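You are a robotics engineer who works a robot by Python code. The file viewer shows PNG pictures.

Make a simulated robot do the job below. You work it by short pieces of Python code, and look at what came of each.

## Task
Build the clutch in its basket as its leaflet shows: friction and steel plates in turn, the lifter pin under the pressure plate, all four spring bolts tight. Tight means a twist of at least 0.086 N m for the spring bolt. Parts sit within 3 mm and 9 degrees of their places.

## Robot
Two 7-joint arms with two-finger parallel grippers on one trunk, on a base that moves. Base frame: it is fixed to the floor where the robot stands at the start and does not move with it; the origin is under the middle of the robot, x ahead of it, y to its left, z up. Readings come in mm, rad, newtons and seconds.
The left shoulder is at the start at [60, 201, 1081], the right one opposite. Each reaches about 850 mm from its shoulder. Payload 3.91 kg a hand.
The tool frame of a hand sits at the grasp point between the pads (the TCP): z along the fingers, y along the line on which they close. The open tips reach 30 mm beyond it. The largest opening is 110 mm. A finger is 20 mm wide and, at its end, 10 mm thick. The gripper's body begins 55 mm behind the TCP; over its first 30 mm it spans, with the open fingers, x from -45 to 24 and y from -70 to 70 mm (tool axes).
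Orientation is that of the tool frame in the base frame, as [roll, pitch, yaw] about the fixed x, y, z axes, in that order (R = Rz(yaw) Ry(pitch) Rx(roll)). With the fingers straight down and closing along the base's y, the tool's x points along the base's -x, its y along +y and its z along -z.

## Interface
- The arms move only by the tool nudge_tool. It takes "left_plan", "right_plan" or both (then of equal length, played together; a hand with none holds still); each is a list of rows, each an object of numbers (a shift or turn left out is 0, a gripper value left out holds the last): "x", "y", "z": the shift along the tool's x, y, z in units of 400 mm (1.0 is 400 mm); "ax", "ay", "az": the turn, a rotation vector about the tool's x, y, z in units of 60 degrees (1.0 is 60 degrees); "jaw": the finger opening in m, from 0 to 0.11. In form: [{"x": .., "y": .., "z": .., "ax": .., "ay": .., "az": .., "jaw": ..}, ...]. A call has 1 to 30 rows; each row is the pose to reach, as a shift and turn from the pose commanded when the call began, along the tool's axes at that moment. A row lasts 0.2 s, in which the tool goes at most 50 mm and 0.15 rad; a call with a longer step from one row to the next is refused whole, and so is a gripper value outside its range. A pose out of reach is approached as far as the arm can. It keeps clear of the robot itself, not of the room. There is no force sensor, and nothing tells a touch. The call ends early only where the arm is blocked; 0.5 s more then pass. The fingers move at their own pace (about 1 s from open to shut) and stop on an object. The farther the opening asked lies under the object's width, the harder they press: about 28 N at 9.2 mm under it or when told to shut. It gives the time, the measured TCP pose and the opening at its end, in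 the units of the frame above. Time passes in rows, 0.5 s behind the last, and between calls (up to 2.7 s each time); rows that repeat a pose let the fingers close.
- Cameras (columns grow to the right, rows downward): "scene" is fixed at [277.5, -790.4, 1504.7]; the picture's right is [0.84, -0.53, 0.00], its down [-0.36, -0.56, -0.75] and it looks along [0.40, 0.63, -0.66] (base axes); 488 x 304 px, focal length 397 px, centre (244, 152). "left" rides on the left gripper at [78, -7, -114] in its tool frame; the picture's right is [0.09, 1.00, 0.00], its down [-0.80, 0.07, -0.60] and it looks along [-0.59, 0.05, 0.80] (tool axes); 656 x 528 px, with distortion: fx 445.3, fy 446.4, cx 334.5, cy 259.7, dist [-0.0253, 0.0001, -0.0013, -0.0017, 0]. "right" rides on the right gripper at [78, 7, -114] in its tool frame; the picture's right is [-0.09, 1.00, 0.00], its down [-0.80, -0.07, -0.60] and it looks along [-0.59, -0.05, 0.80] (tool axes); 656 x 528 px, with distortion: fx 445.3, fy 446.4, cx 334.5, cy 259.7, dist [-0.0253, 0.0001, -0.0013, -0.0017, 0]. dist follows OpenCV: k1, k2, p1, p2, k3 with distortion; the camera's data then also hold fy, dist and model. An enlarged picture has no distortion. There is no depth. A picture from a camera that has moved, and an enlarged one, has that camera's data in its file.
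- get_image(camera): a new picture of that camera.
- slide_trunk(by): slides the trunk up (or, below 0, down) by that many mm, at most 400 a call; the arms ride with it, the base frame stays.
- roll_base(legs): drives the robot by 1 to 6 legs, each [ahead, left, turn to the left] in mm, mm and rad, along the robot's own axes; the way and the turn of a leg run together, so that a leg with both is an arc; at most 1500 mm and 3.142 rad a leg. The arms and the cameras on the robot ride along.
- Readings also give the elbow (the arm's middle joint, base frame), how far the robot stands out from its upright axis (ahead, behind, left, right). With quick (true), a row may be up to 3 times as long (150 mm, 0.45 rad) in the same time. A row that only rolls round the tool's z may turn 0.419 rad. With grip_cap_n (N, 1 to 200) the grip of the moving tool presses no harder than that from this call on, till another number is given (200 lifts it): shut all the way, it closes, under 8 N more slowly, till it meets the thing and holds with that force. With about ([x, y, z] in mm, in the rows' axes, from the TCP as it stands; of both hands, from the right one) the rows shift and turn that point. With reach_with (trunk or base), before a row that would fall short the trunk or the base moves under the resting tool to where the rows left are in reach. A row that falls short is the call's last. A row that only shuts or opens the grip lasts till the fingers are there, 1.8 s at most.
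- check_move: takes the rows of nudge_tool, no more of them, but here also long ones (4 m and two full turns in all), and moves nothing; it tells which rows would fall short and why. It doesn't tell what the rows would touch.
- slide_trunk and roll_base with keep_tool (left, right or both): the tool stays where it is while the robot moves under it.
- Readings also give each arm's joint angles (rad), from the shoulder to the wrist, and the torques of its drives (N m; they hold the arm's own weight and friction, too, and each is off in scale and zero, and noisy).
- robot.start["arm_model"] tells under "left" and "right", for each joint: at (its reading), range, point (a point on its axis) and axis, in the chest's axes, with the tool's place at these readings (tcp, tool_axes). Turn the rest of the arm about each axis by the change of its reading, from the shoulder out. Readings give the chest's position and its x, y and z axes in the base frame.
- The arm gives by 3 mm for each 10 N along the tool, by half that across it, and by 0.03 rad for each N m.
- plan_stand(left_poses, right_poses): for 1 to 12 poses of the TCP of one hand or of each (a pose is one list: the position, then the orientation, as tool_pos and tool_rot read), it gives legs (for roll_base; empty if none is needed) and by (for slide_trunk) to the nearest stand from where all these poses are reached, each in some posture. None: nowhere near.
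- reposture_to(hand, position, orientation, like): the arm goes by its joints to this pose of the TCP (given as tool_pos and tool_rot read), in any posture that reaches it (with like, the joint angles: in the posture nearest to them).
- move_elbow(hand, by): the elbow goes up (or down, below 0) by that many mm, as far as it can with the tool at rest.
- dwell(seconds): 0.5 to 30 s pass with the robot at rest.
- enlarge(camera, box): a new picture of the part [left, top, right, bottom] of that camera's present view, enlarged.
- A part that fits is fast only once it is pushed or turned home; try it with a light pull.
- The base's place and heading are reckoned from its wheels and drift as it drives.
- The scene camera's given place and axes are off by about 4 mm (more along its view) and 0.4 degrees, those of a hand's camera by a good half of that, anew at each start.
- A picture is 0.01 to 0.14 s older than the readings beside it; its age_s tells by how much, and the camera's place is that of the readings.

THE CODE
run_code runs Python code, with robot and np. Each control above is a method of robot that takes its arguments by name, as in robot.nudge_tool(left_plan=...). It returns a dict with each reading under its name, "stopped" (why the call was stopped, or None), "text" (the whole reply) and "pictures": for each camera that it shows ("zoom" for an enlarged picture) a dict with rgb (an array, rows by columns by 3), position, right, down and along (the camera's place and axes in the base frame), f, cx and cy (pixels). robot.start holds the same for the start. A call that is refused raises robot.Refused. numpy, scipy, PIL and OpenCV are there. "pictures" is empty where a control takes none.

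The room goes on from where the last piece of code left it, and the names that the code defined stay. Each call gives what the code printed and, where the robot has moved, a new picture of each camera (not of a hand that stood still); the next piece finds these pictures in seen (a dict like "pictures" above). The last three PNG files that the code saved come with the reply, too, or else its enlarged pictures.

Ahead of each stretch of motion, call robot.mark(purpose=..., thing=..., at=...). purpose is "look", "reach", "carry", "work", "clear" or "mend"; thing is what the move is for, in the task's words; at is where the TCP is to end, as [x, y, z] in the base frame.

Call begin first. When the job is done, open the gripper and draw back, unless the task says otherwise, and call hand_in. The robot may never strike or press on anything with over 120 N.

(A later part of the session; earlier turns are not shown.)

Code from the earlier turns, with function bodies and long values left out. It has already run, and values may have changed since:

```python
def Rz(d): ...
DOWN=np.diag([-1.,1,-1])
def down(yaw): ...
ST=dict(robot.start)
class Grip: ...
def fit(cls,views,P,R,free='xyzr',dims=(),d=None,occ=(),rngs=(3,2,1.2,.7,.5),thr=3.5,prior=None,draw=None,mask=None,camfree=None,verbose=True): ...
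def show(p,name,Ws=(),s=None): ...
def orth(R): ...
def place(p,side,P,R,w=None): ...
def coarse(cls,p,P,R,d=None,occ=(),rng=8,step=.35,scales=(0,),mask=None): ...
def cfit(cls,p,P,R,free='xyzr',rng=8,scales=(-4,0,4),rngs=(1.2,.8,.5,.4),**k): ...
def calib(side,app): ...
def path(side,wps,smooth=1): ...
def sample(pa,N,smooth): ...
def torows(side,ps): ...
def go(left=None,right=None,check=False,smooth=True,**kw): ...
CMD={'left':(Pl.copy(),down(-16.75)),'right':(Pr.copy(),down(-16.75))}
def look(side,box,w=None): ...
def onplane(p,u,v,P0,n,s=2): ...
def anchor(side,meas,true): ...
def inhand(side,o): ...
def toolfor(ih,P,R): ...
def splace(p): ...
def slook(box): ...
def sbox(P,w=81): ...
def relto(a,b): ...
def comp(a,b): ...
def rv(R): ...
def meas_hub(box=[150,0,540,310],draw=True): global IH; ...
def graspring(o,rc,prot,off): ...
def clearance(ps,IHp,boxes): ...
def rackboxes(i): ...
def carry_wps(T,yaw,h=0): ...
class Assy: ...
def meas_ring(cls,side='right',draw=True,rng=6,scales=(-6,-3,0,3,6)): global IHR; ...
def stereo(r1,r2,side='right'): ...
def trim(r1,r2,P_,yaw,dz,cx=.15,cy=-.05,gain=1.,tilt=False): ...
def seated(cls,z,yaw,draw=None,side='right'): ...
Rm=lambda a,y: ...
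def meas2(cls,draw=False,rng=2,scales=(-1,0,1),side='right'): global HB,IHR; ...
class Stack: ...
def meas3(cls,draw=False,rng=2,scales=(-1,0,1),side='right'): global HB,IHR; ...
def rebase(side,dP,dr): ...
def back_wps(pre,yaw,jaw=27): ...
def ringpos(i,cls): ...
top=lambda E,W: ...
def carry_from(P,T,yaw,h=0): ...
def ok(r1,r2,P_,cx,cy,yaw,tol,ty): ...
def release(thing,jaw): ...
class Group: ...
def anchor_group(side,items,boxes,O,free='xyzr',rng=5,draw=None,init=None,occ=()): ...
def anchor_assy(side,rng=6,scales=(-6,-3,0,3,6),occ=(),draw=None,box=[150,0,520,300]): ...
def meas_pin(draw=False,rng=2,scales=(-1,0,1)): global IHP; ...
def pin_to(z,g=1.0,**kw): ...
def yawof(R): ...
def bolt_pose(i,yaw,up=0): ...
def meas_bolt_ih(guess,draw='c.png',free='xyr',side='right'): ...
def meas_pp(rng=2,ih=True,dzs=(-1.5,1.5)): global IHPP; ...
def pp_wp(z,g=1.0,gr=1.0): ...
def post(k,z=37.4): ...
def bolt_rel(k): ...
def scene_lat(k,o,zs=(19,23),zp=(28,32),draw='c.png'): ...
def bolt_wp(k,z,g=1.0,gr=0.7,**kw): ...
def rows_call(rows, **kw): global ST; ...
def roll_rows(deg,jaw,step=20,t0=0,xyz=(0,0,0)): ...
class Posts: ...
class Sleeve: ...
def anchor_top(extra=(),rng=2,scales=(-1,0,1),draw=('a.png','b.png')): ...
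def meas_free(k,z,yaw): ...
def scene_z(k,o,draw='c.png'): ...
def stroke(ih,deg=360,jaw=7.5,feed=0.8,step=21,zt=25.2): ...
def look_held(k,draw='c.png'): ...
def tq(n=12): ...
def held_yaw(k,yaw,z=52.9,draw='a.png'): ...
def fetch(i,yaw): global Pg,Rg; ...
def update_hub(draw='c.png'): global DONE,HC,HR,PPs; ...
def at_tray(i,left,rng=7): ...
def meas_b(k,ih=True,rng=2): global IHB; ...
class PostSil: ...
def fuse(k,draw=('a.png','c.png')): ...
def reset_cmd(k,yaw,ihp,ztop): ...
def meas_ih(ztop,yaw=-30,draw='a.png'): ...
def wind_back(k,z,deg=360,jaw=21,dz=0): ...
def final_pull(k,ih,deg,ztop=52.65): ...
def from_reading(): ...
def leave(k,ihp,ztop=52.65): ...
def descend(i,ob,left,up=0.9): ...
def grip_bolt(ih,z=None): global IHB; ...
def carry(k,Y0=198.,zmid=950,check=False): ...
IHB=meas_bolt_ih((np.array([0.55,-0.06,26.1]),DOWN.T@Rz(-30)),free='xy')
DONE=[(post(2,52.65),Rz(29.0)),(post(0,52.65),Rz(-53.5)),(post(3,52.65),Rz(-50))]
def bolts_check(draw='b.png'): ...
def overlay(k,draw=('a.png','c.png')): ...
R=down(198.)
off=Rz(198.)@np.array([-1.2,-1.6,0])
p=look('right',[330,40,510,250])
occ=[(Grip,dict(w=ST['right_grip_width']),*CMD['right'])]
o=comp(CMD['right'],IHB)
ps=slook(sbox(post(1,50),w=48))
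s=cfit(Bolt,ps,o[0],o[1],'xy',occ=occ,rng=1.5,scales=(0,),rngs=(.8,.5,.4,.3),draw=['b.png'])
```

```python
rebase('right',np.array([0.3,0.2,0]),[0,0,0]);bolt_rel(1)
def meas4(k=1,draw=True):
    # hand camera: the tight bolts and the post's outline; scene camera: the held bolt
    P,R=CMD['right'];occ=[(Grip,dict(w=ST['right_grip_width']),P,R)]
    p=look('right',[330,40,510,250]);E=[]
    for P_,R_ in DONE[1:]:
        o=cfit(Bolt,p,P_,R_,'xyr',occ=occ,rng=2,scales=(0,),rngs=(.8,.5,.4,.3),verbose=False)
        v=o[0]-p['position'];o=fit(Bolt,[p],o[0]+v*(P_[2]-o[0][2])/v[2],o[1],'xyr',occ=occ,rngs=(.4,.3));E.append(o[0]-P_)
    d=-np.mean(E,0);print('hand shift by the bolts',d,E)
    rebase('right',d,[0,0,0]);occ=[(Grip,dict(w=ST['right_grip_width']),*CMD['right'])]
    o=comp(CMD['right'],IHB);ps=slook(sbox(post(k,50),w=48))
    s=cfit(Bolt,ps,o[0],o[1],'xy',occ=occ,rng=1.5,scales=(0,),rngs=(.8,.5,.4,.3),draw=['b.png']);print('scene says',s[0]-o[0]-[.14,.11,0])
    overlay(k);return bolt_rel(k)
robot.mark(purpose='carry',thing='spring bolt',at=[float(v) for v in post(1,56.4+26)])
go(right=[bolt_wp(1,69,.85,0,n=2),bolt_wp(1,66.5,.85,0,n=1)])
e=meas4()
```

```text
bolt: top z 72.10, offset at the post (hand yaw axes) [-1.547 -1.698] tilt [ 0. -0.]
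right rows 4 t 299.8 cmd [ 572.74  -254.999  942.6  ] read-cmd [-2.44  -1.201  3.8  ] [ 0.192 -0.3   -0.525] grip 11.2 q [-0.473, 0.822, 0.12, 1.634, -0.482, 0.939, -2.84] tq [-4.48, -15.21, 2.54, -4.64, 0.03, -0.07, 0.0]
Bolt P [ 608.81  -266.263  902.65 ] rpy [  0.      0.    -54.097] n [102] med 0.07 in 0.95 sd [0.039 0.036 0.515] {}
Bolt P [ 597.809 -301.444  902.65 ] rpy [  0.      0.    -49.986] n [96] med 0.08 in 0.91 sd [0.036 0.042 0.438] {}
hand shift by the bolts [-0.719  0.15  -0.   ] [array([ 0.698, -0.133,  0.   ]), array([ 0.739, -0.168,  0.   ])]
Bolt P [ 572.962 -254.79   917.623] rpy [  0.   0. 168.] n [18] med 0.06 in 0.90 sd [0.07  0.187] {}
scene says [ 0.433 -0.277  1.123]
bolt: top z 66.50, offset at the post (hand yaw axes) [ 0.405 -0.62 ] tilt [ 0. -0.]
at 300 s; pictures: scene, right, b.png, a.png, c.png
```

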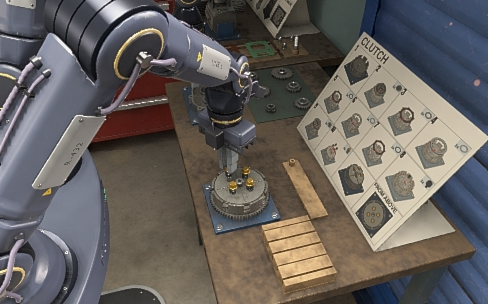

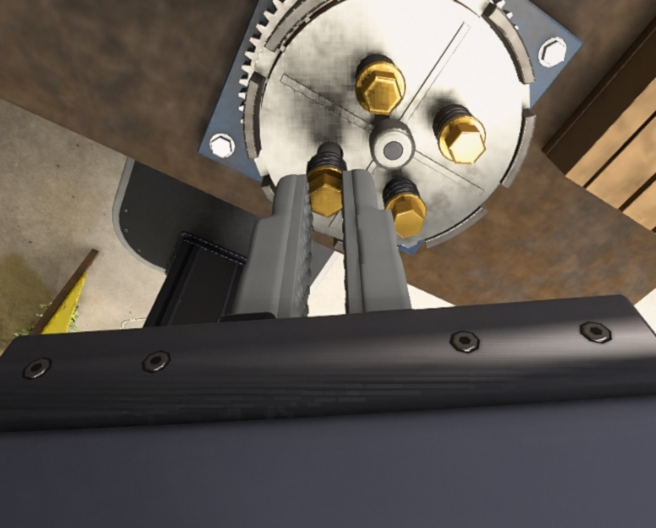

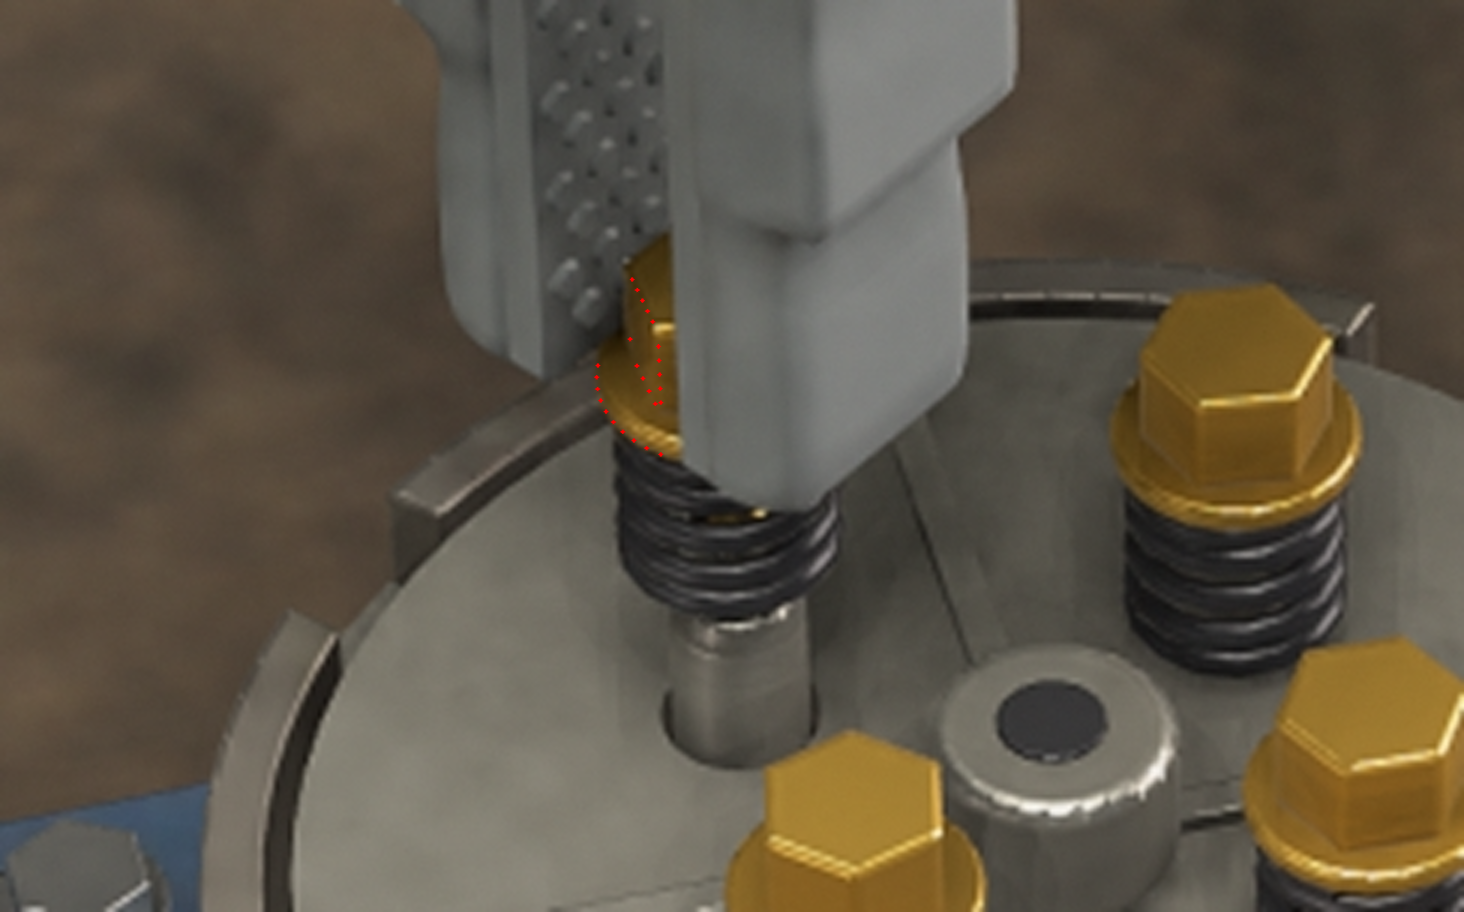

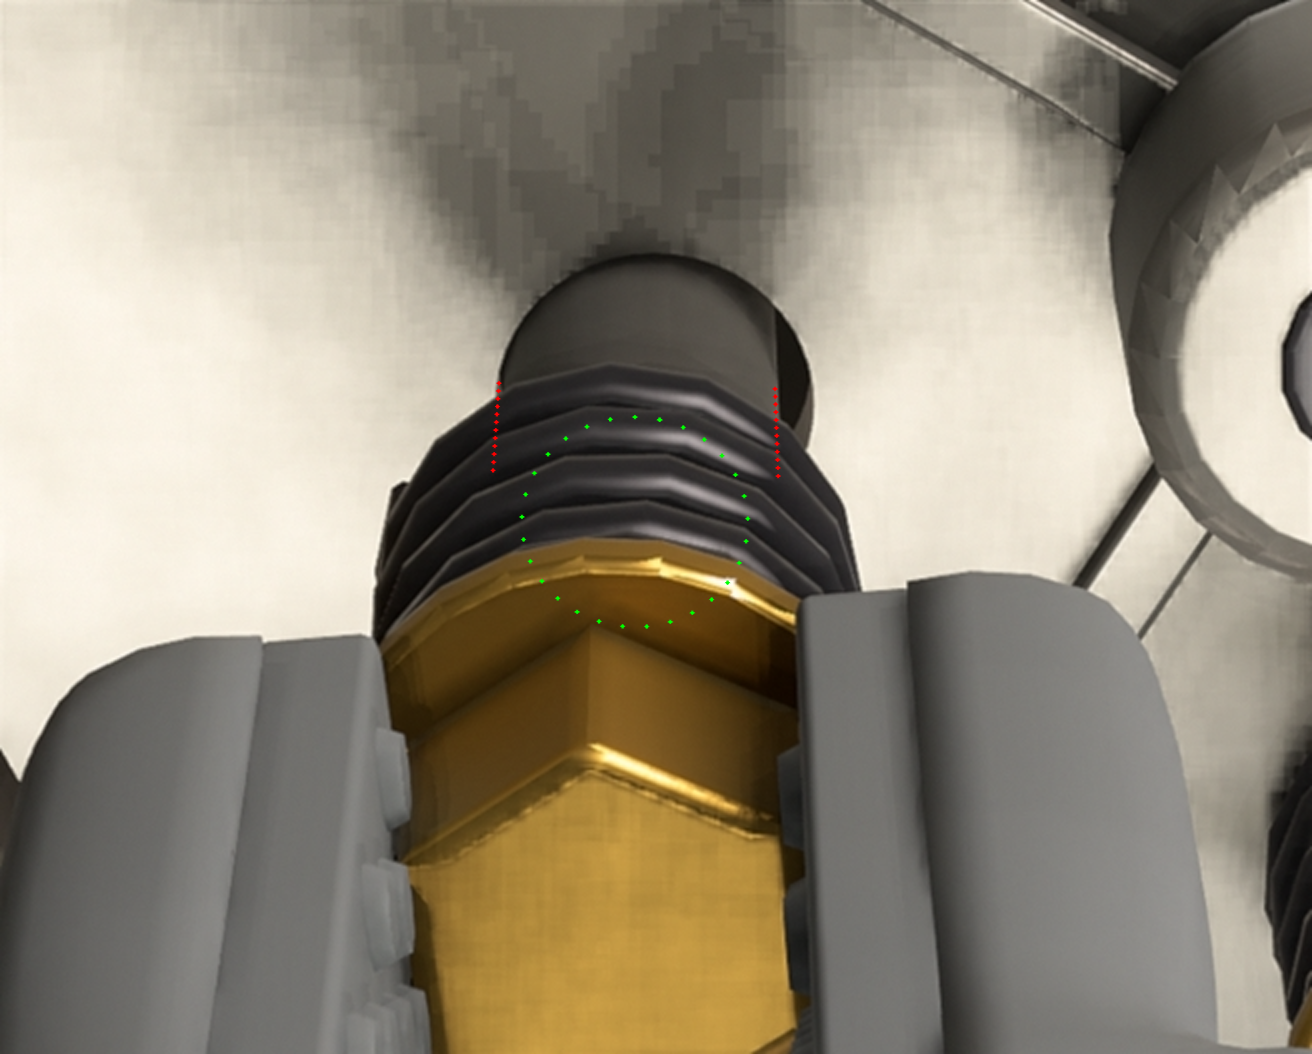

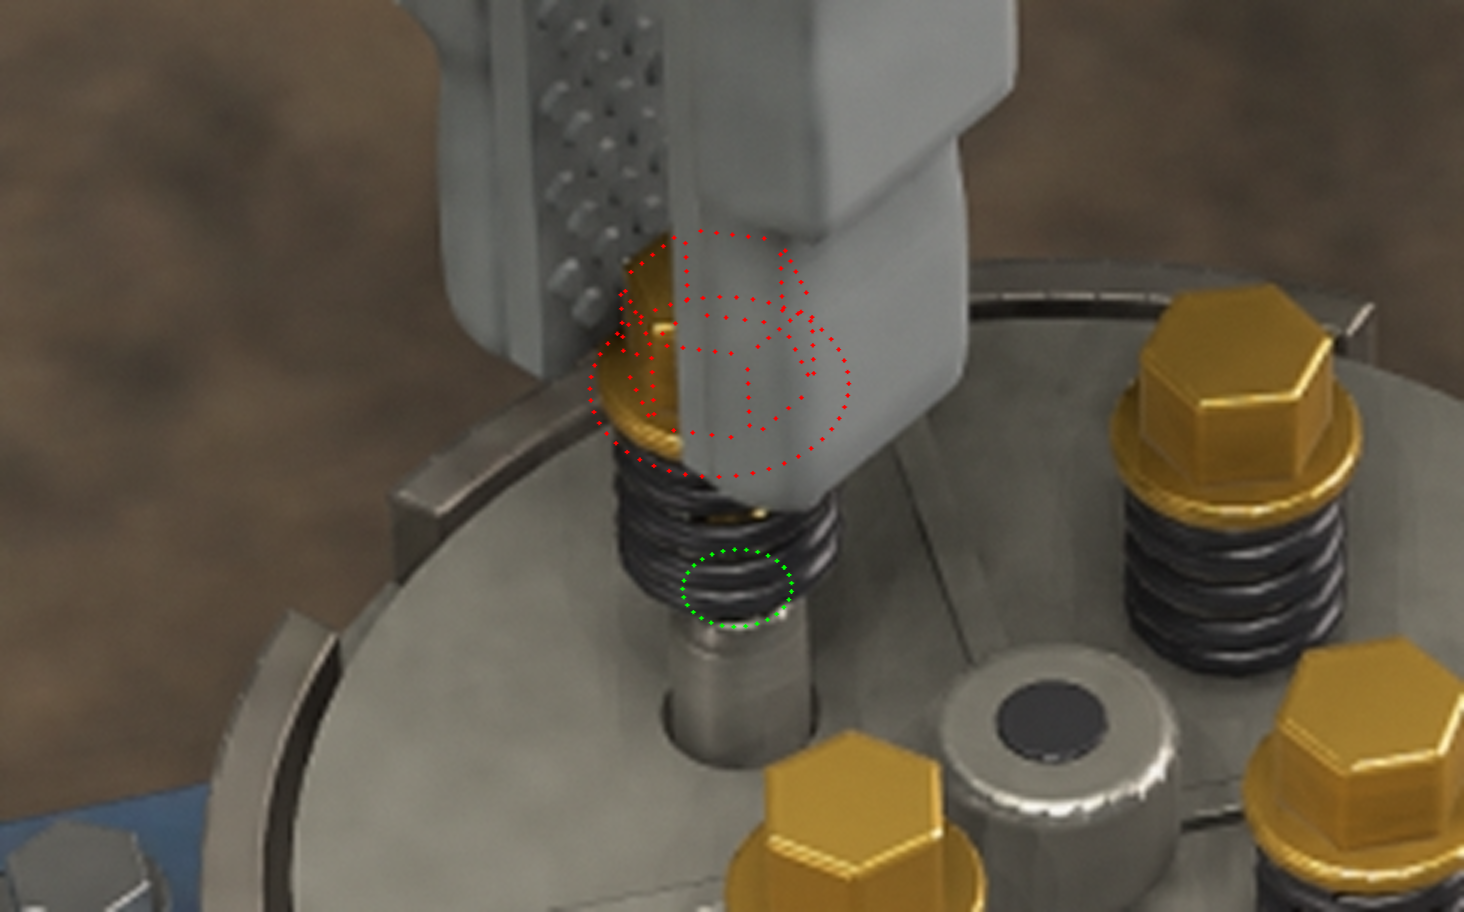

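```python
rebase('right',np.array([0.47,0.1,0.85]),[0,0,0]);bolt_rel(1)
go(right=[bolt_wp(1,64.5,.7,0,n=1),bolt_wp(1,60.5,.7,0,n=2)])
e=meas4()
```

```text
bolt: top z 67.35, offset at the post (hand yaw axes) [-0.073 -0.569] tilt [ 0. -0.]
right rows 4 t 300.9 cmd [ 572.566 -255.144  936.6  ] read-cmd [-2.566 -1.656  2.6  ] [ 0.157 -0.19  -0.525] grip 11.2 q [-0.471, 0.838, 0.117, 1.635, -0.487, 0.923, -2.836] tq [-5.17, -14.52, 2.71, -5.02, 0.14, 0.03, 0.07]
Bolt P [ 607.842 -266.494  902.65 ] rpy [  0.      0.    -54.492] n [102] med 0.08 in 0.94 sd [0.034 0.038 0.507] {}
Bolt P [ 597.054 -301.8    902.65 ] rpy [  0.      0.    -50.372] n [94] med 0.11 in 0.88 sd [0.043 0.051 0.482] {}
hand shift by the bolts [ 0.142  0.444 -0.   ] [array([-0.27 , -0.364,  0.   ]), array([-0.015, -0.523,  0.   ])]
Bolt P [ 573.087 -254.924  910.05 ] rpy [  0.   0. 168.] n [25] med 0.07 in 0.96 sd [0.068 0.126] {}
scene says [-0.129 -0.559 -0.45 ]
bolt: top z 60.50, offset at the post (hand yaw axes) [-0.294 -0.549] tilt [ 0. -0.]
at 301 s; pictures: scene, right, b.png, a.png, c.png
```

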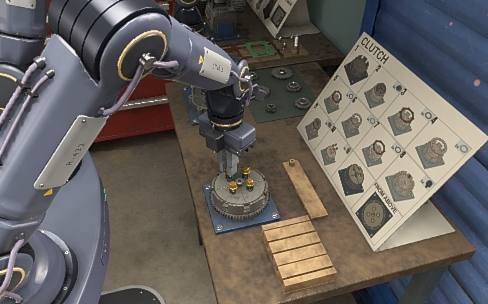

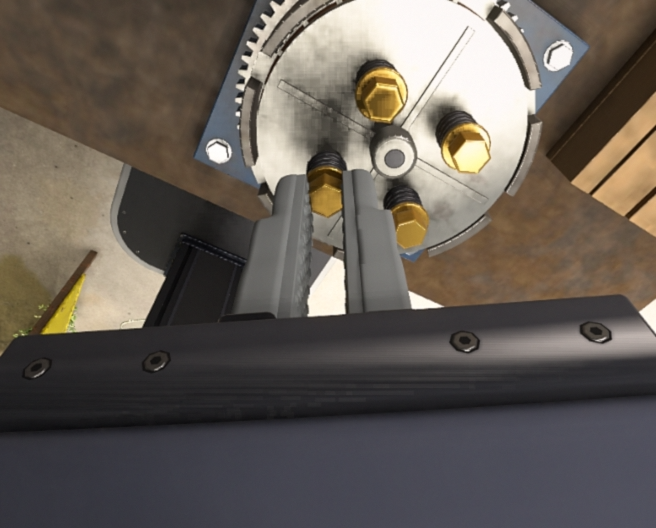

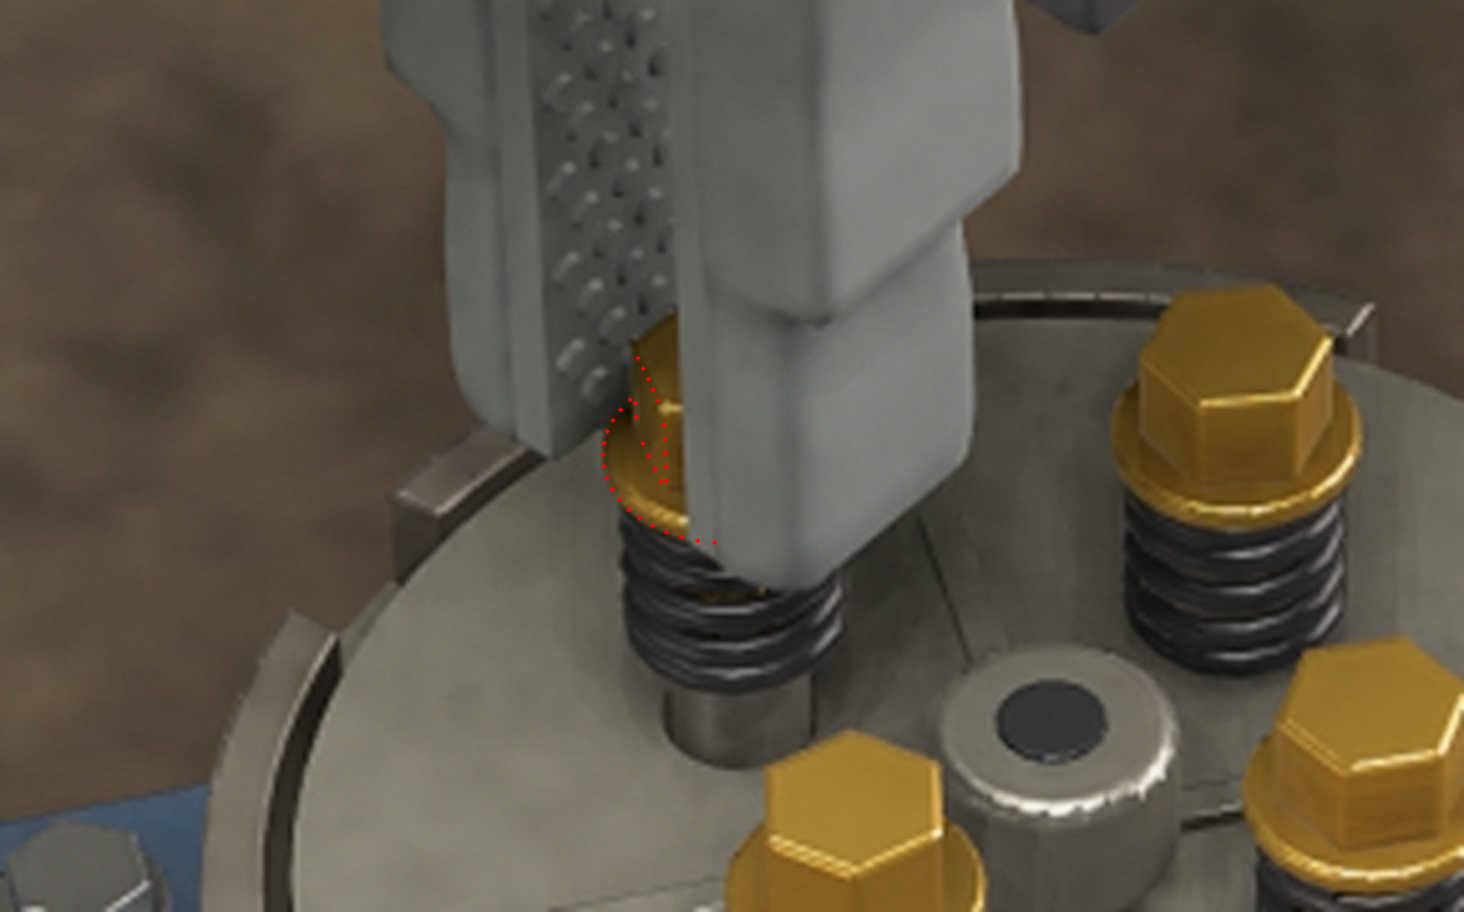

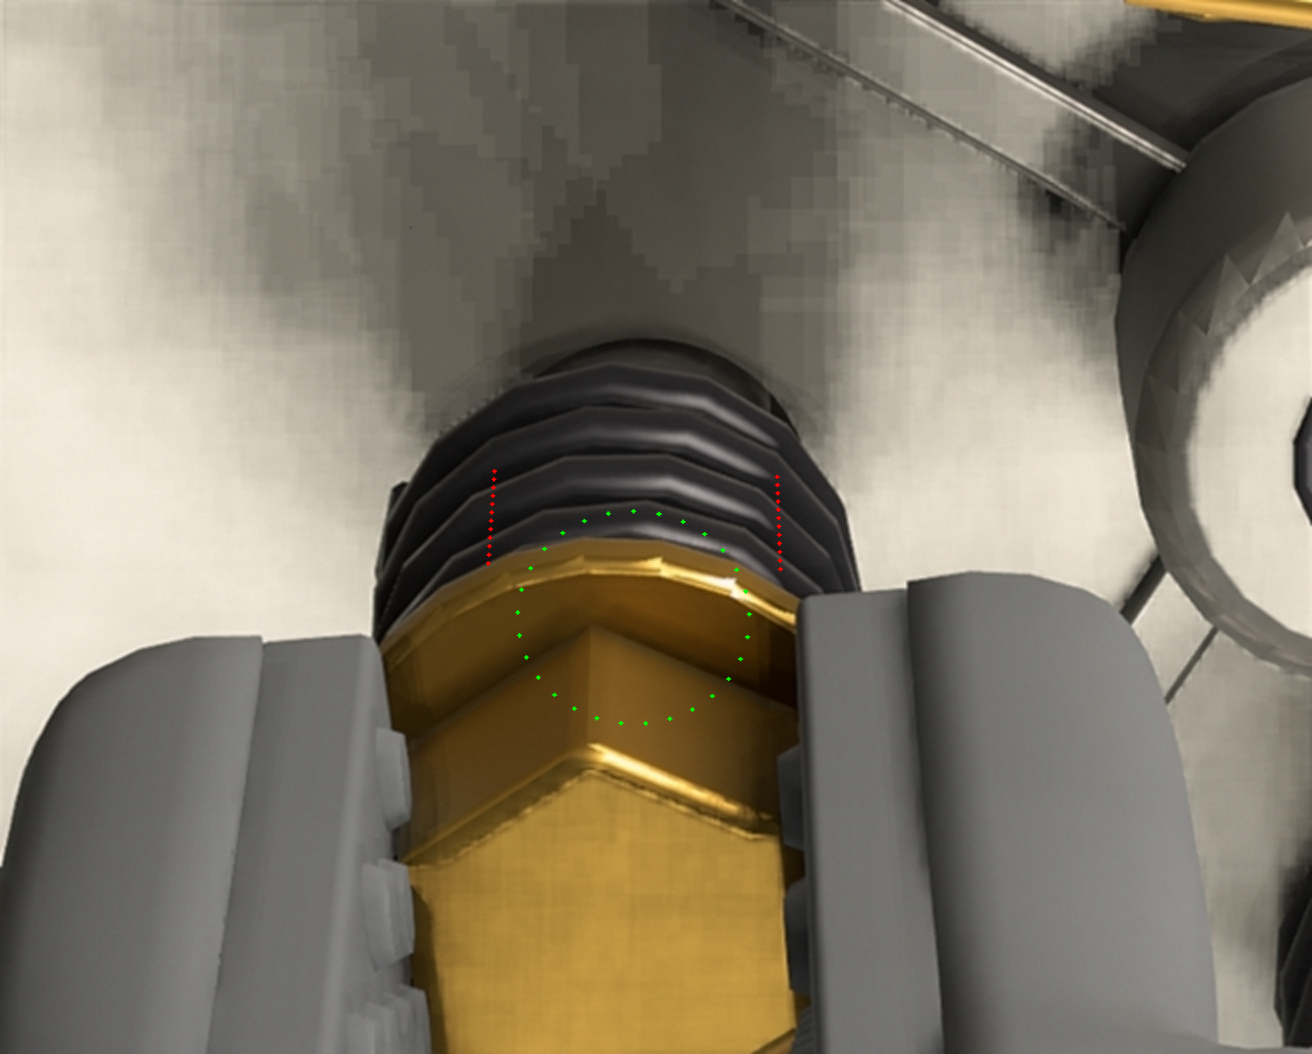

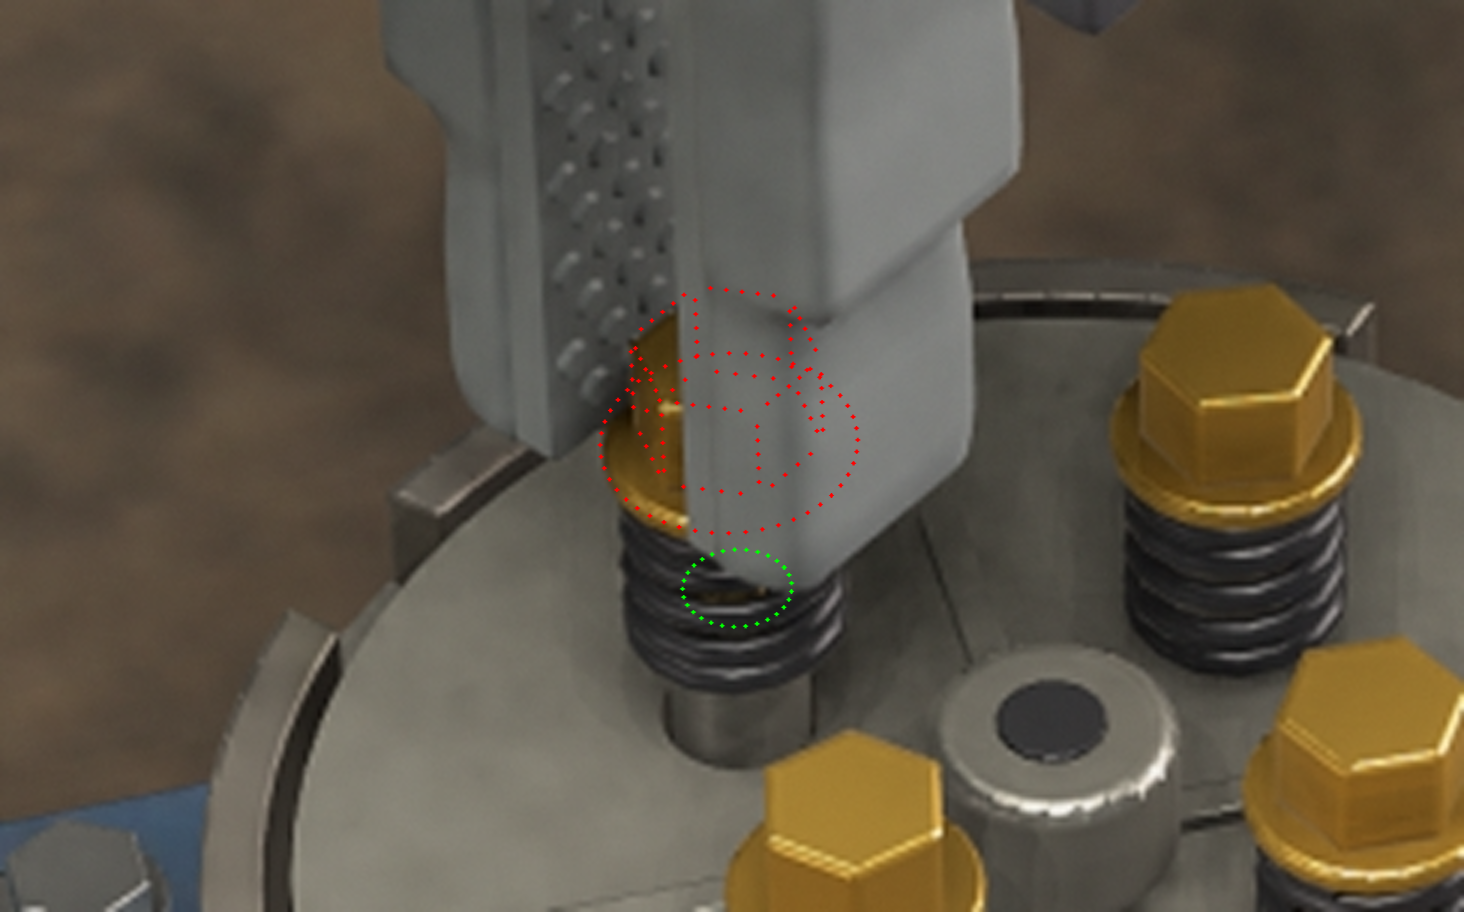

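```python
rebase('right',np.array([-0.25,-0.25,-0.55]),[0,0,0]);bolt_rel(1)
go(right=[bolt_wp(1,58,.65,0,n=1),bolt_wp(1,54.4,.65,0,n=2)])
rebase('right',np.array([0,0,2.1]),[0,0,0])
e=meas4()
```

```text
bolt: top z 59.95, offset at the post (hand yaw axes) [ 0.021 -0.388] tilt [ 0. -0.]
right rows 4 t 302.0 cmd [ 572.549 -255.186  930.5  ] read-cmd [-2.049 -0.714  5.4  ] [ 0.037 -0.229 -0.525] grip 11.2 q [-0.469, 0.845, 0.115, 1.635, -0.492, 0.916, -2.833] tq [-4.47, -13.23, 2.18, -4.04, 0.02, -0.16, 0.08]
Bolt P [ 608.48  -265.833  902.65 ] rpy [  0.      0.    -53.738] n [102] med 0.10 in 0.94 sd [0.048 0.035 0.454] {}
Bolt P [ 597.345 -301.308  902.65 ] rpy [  0.      0.    -50.086] n [95] med 0.10 in 0.95 sd [0.039 0.051 0.472] {}
hand shift by the bolts [-0.322 -0.133 -0.   ] [array([0.368, 0.297, 0.   ]), array([ 0.276, -0.032,  0.   ])]
Bolt P [ 573.115 -255.295  906.574] rpy [  0.   0. 168.] n [24] med 0.07 in 0.88 sd [0.075 0.162] {}
scene says [ 0.38  -0.312  0.074]
bolt: top z 56.50, offset at the post (hand yaw axes) [ 0.354 -0.109] tilt [ 0. -0.]
at 302 s; pictures: scene, right, b.png, a.png, c.png
```

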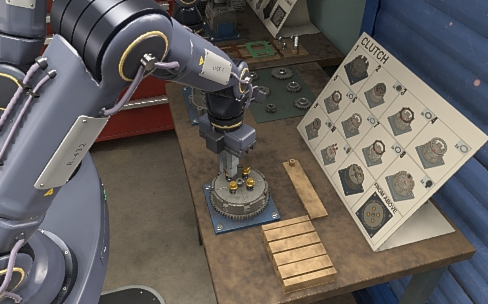

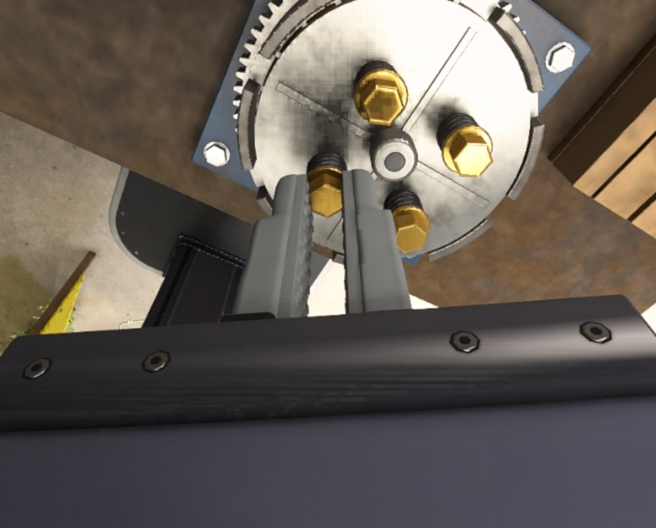

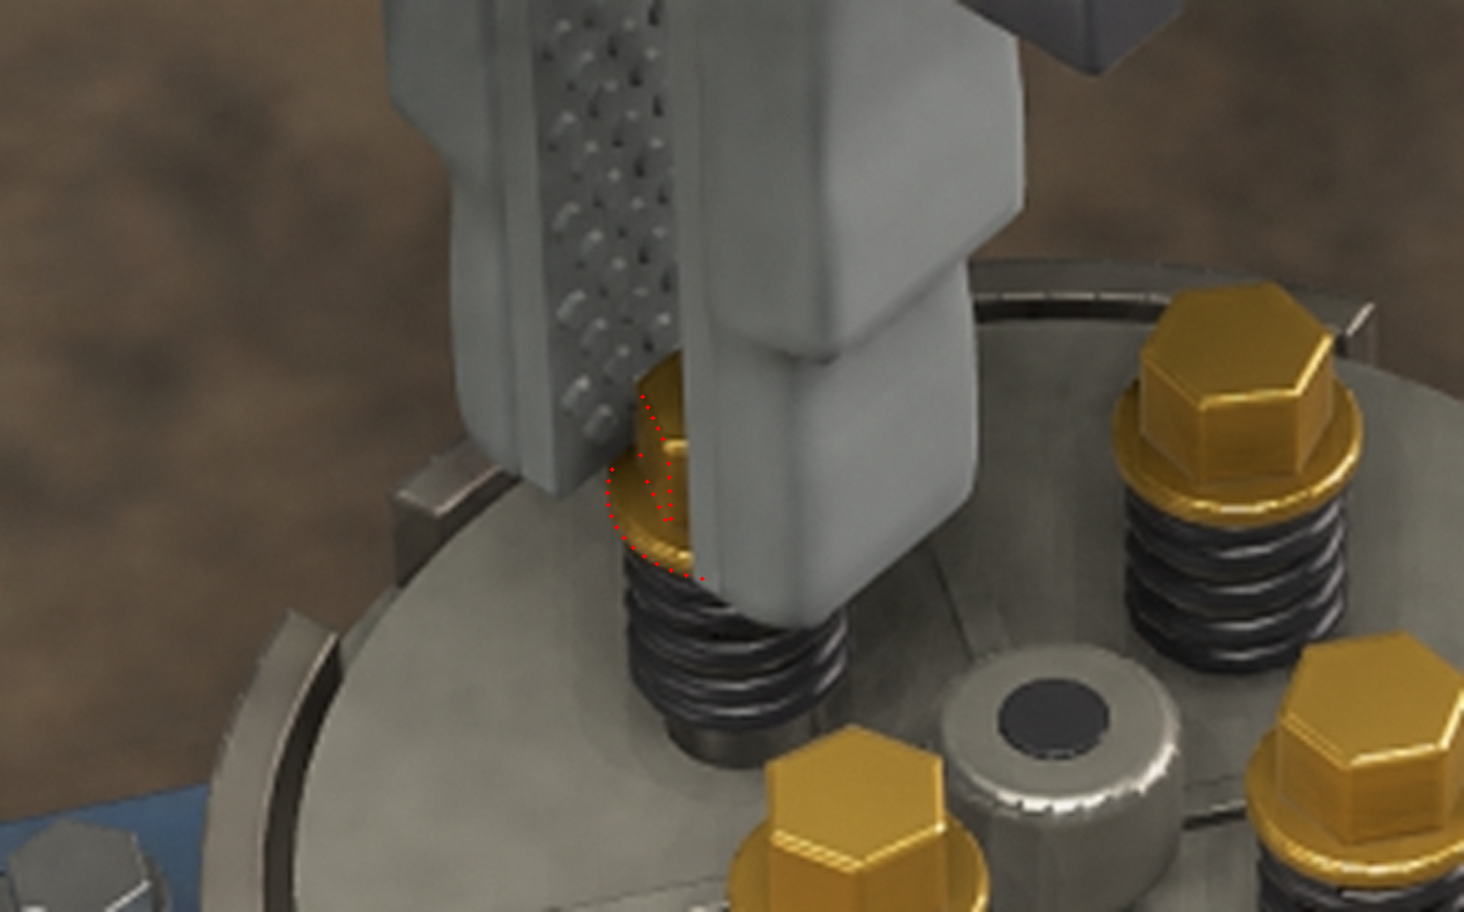

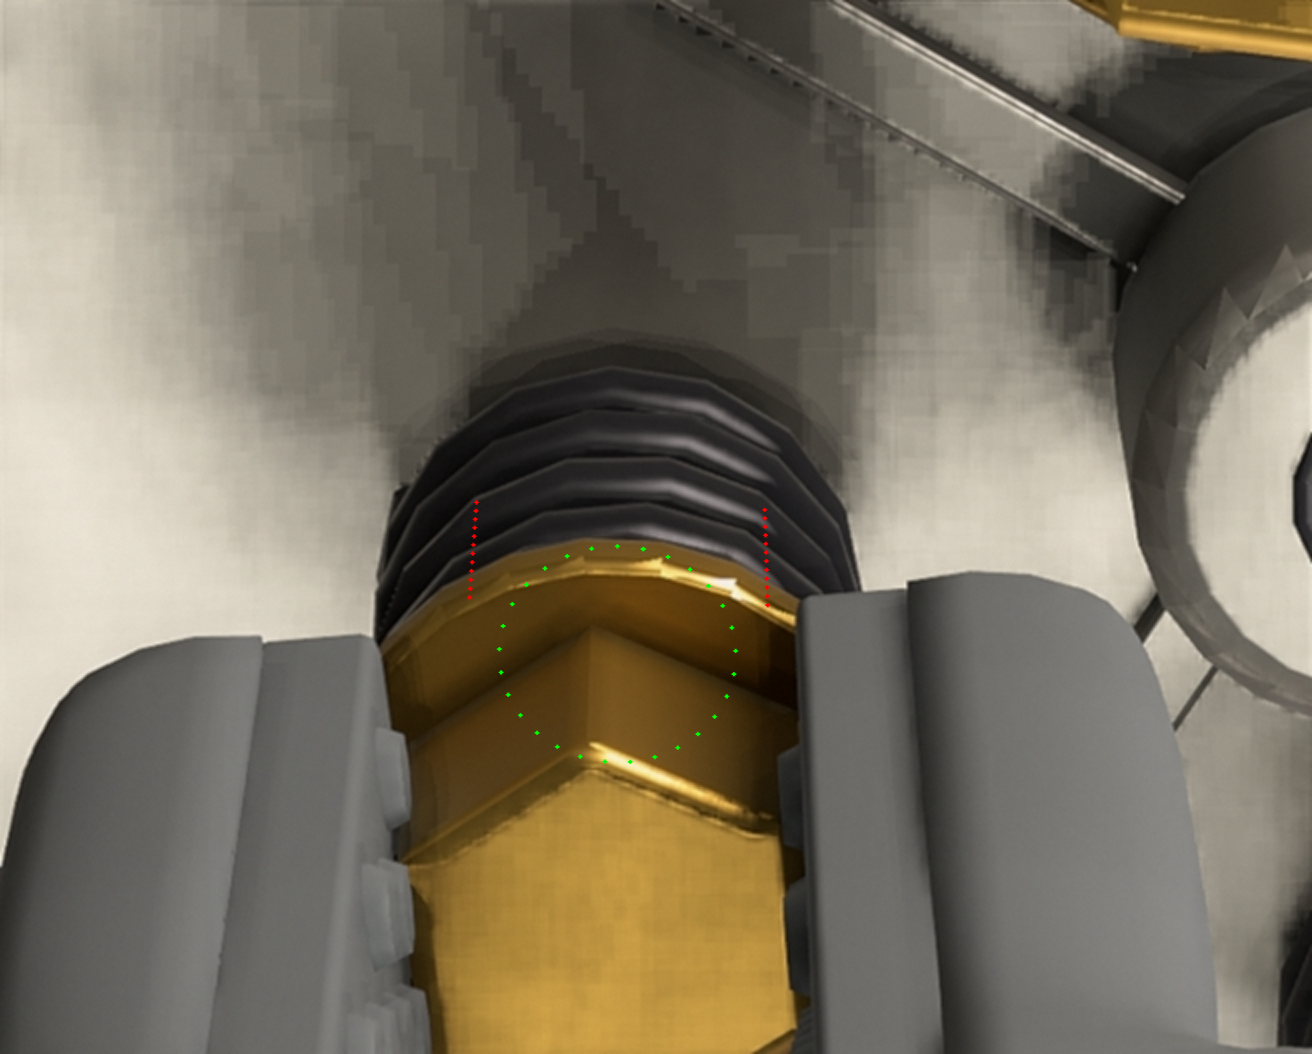

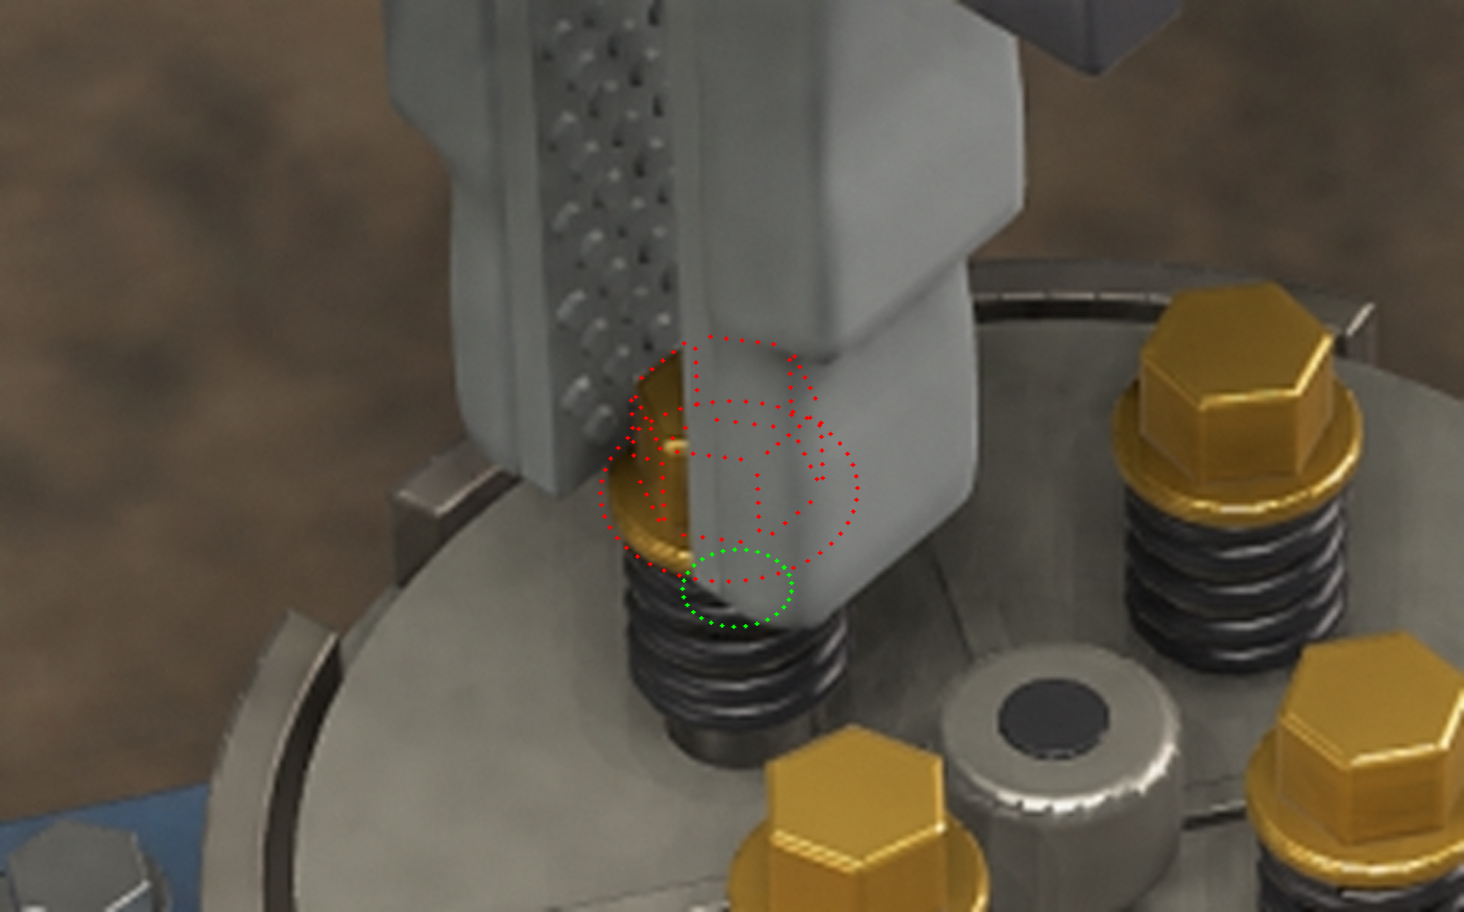

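```python
reset_cmd(1,198,IHB[0],56.6)
robot.mark(purpose='work',thing='spring bolt',at=[float(v) for v in CMD['right'][0]])
try:
    r=rows_call(roll_rows(360,4,step=20),about=[1.2,0.05,0.0])
except robot.Refused as ex:
    print('refused',ex)
scene_z(1,comp(CMD['right'],IHB))
ih=meas_ih(55.6)
```

```text
t 306.2 stopped None pos [569.4, -255.7, 935.0] rot err [ 0.107  0.154 -0.582] grip 11.2 q [-1.274, 1.342, -1.257, 1.632, 0.988, 1.176, 2.388] tq [-2.64, -14.75, -4.63, -3.47, 0.08, -0.36, -0.02]
Bolt P [ 572.717 -255.544  906.151] rpy [  0.      0.    173.686] n [25] med 0.06 in 0.96 sd [0.073 0.158 1.454] {}
scene: top z 55.65 lateral [ 0.005 -0.003] yaw 173.7
Bolt P [ 572.931 -254.742  906.6  ] rpy [  0.      0.    165.079] n [36] med 0.06 in 0.97 sd [0.057 0.112 1.007] {}
in hand [ 0.494 -0.44  26.1  ] yaw -32.9
at 306 s; pictures: scene, c.png, a.png
```

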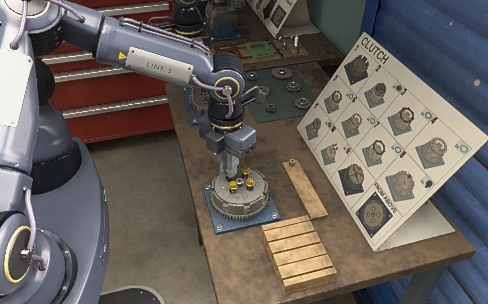

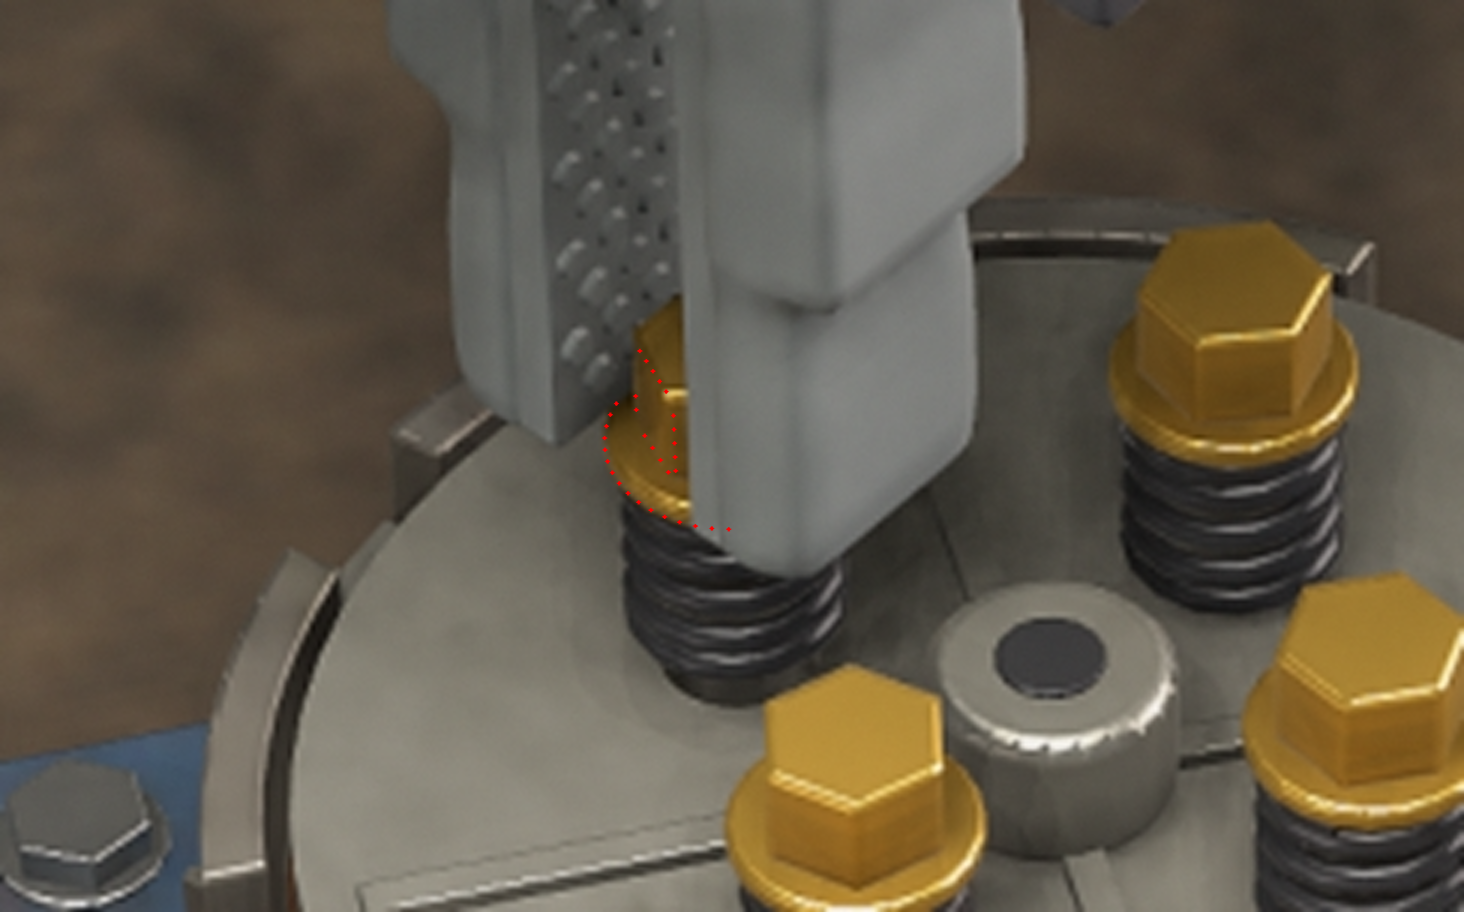

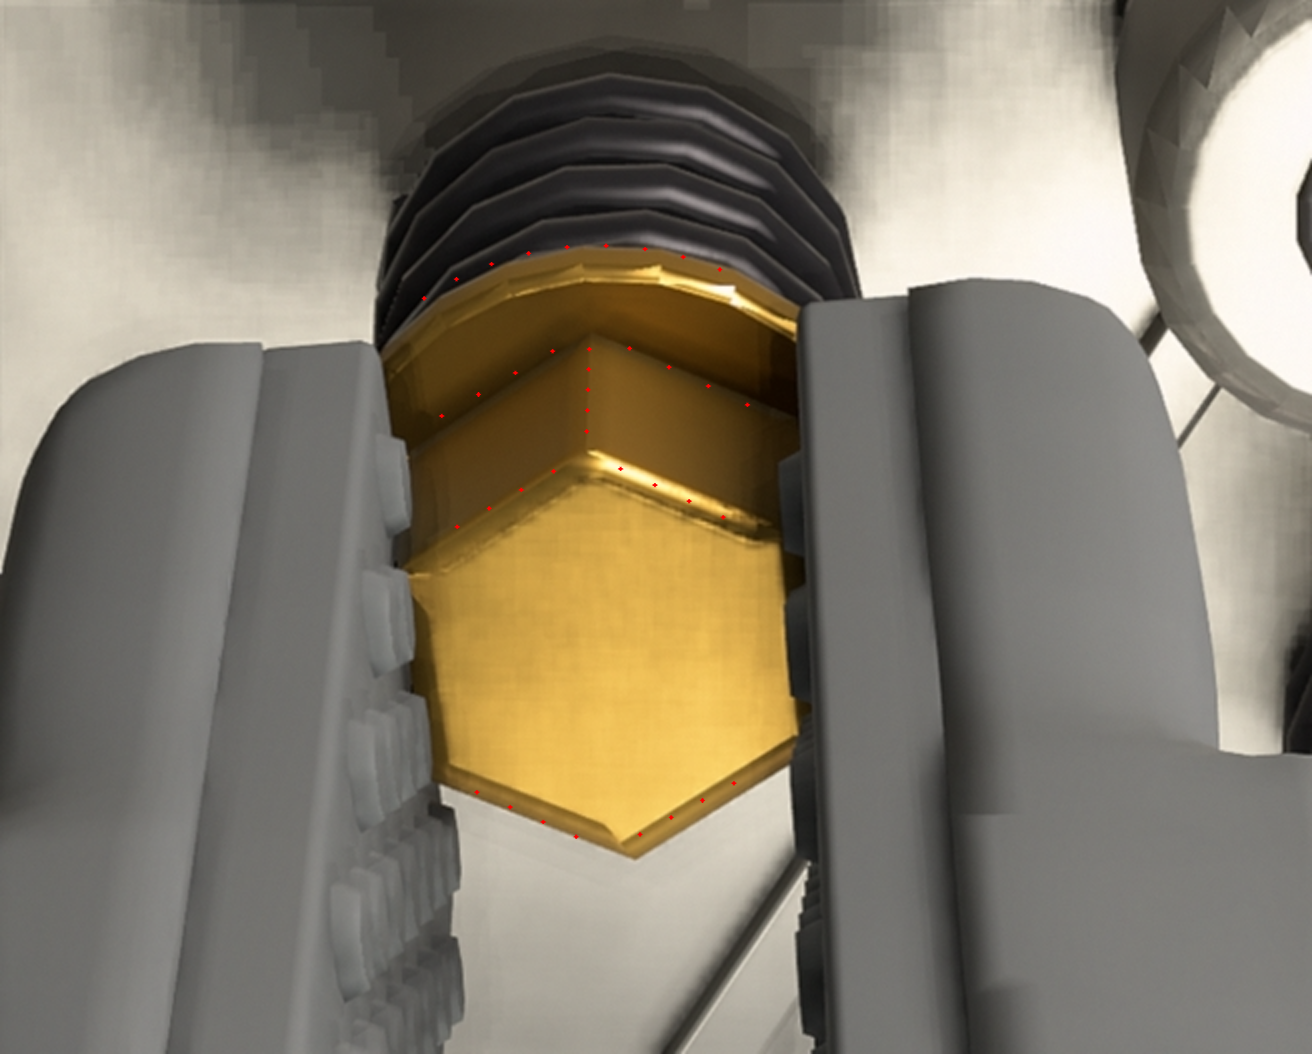

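```python
rows_call([(0,0,-1.1,0,4),(0,0,-1.1,0,21),(0.9,0,-1.1,-5,21)]+roll_rows(-355,21,step=22,t0=-5,xyz=(0.9,0,-1.1)))
ih=meas_ih(55.6);reset_cmd(1,yawof(CMD['right'][1]@DOWN.T),ih[0],55.6)
scene_z(1,comp(CMD['right'],ih))
```

```text
t 311.5 stopped None pos [571.7, -256.0, 935.7] rot err [ 0.141  0.046 -0.296] grip 21.0 q [-0.456, 0.85, 0.134, 1.632, -0.506, 0.92, -2.827] tq [-4.72, -15.34, 3.02, -4.54, 0.03, -0.04, 0.0]
Bolt P [ 572.237 -255.328  907.   ] rpy [  0.      0.    169.346] n [93] med 0.09 in 0.88 sd [0.049 0.039 0.576] {}
in hand [-1.248 -0.098 26.8  ] yaw -28.7
Bolt P [ 572.976 -254.999  905.675] rpy [  0.      0.    169.572] n [44] med 0.09 in 0.87 sd [0.086 0.071 2.007] {}
scene: top z 55.76 lateral [-0.03   0.017] yaw 169.6
at 311 s; pictures: scene, right, a.png, c.png
```

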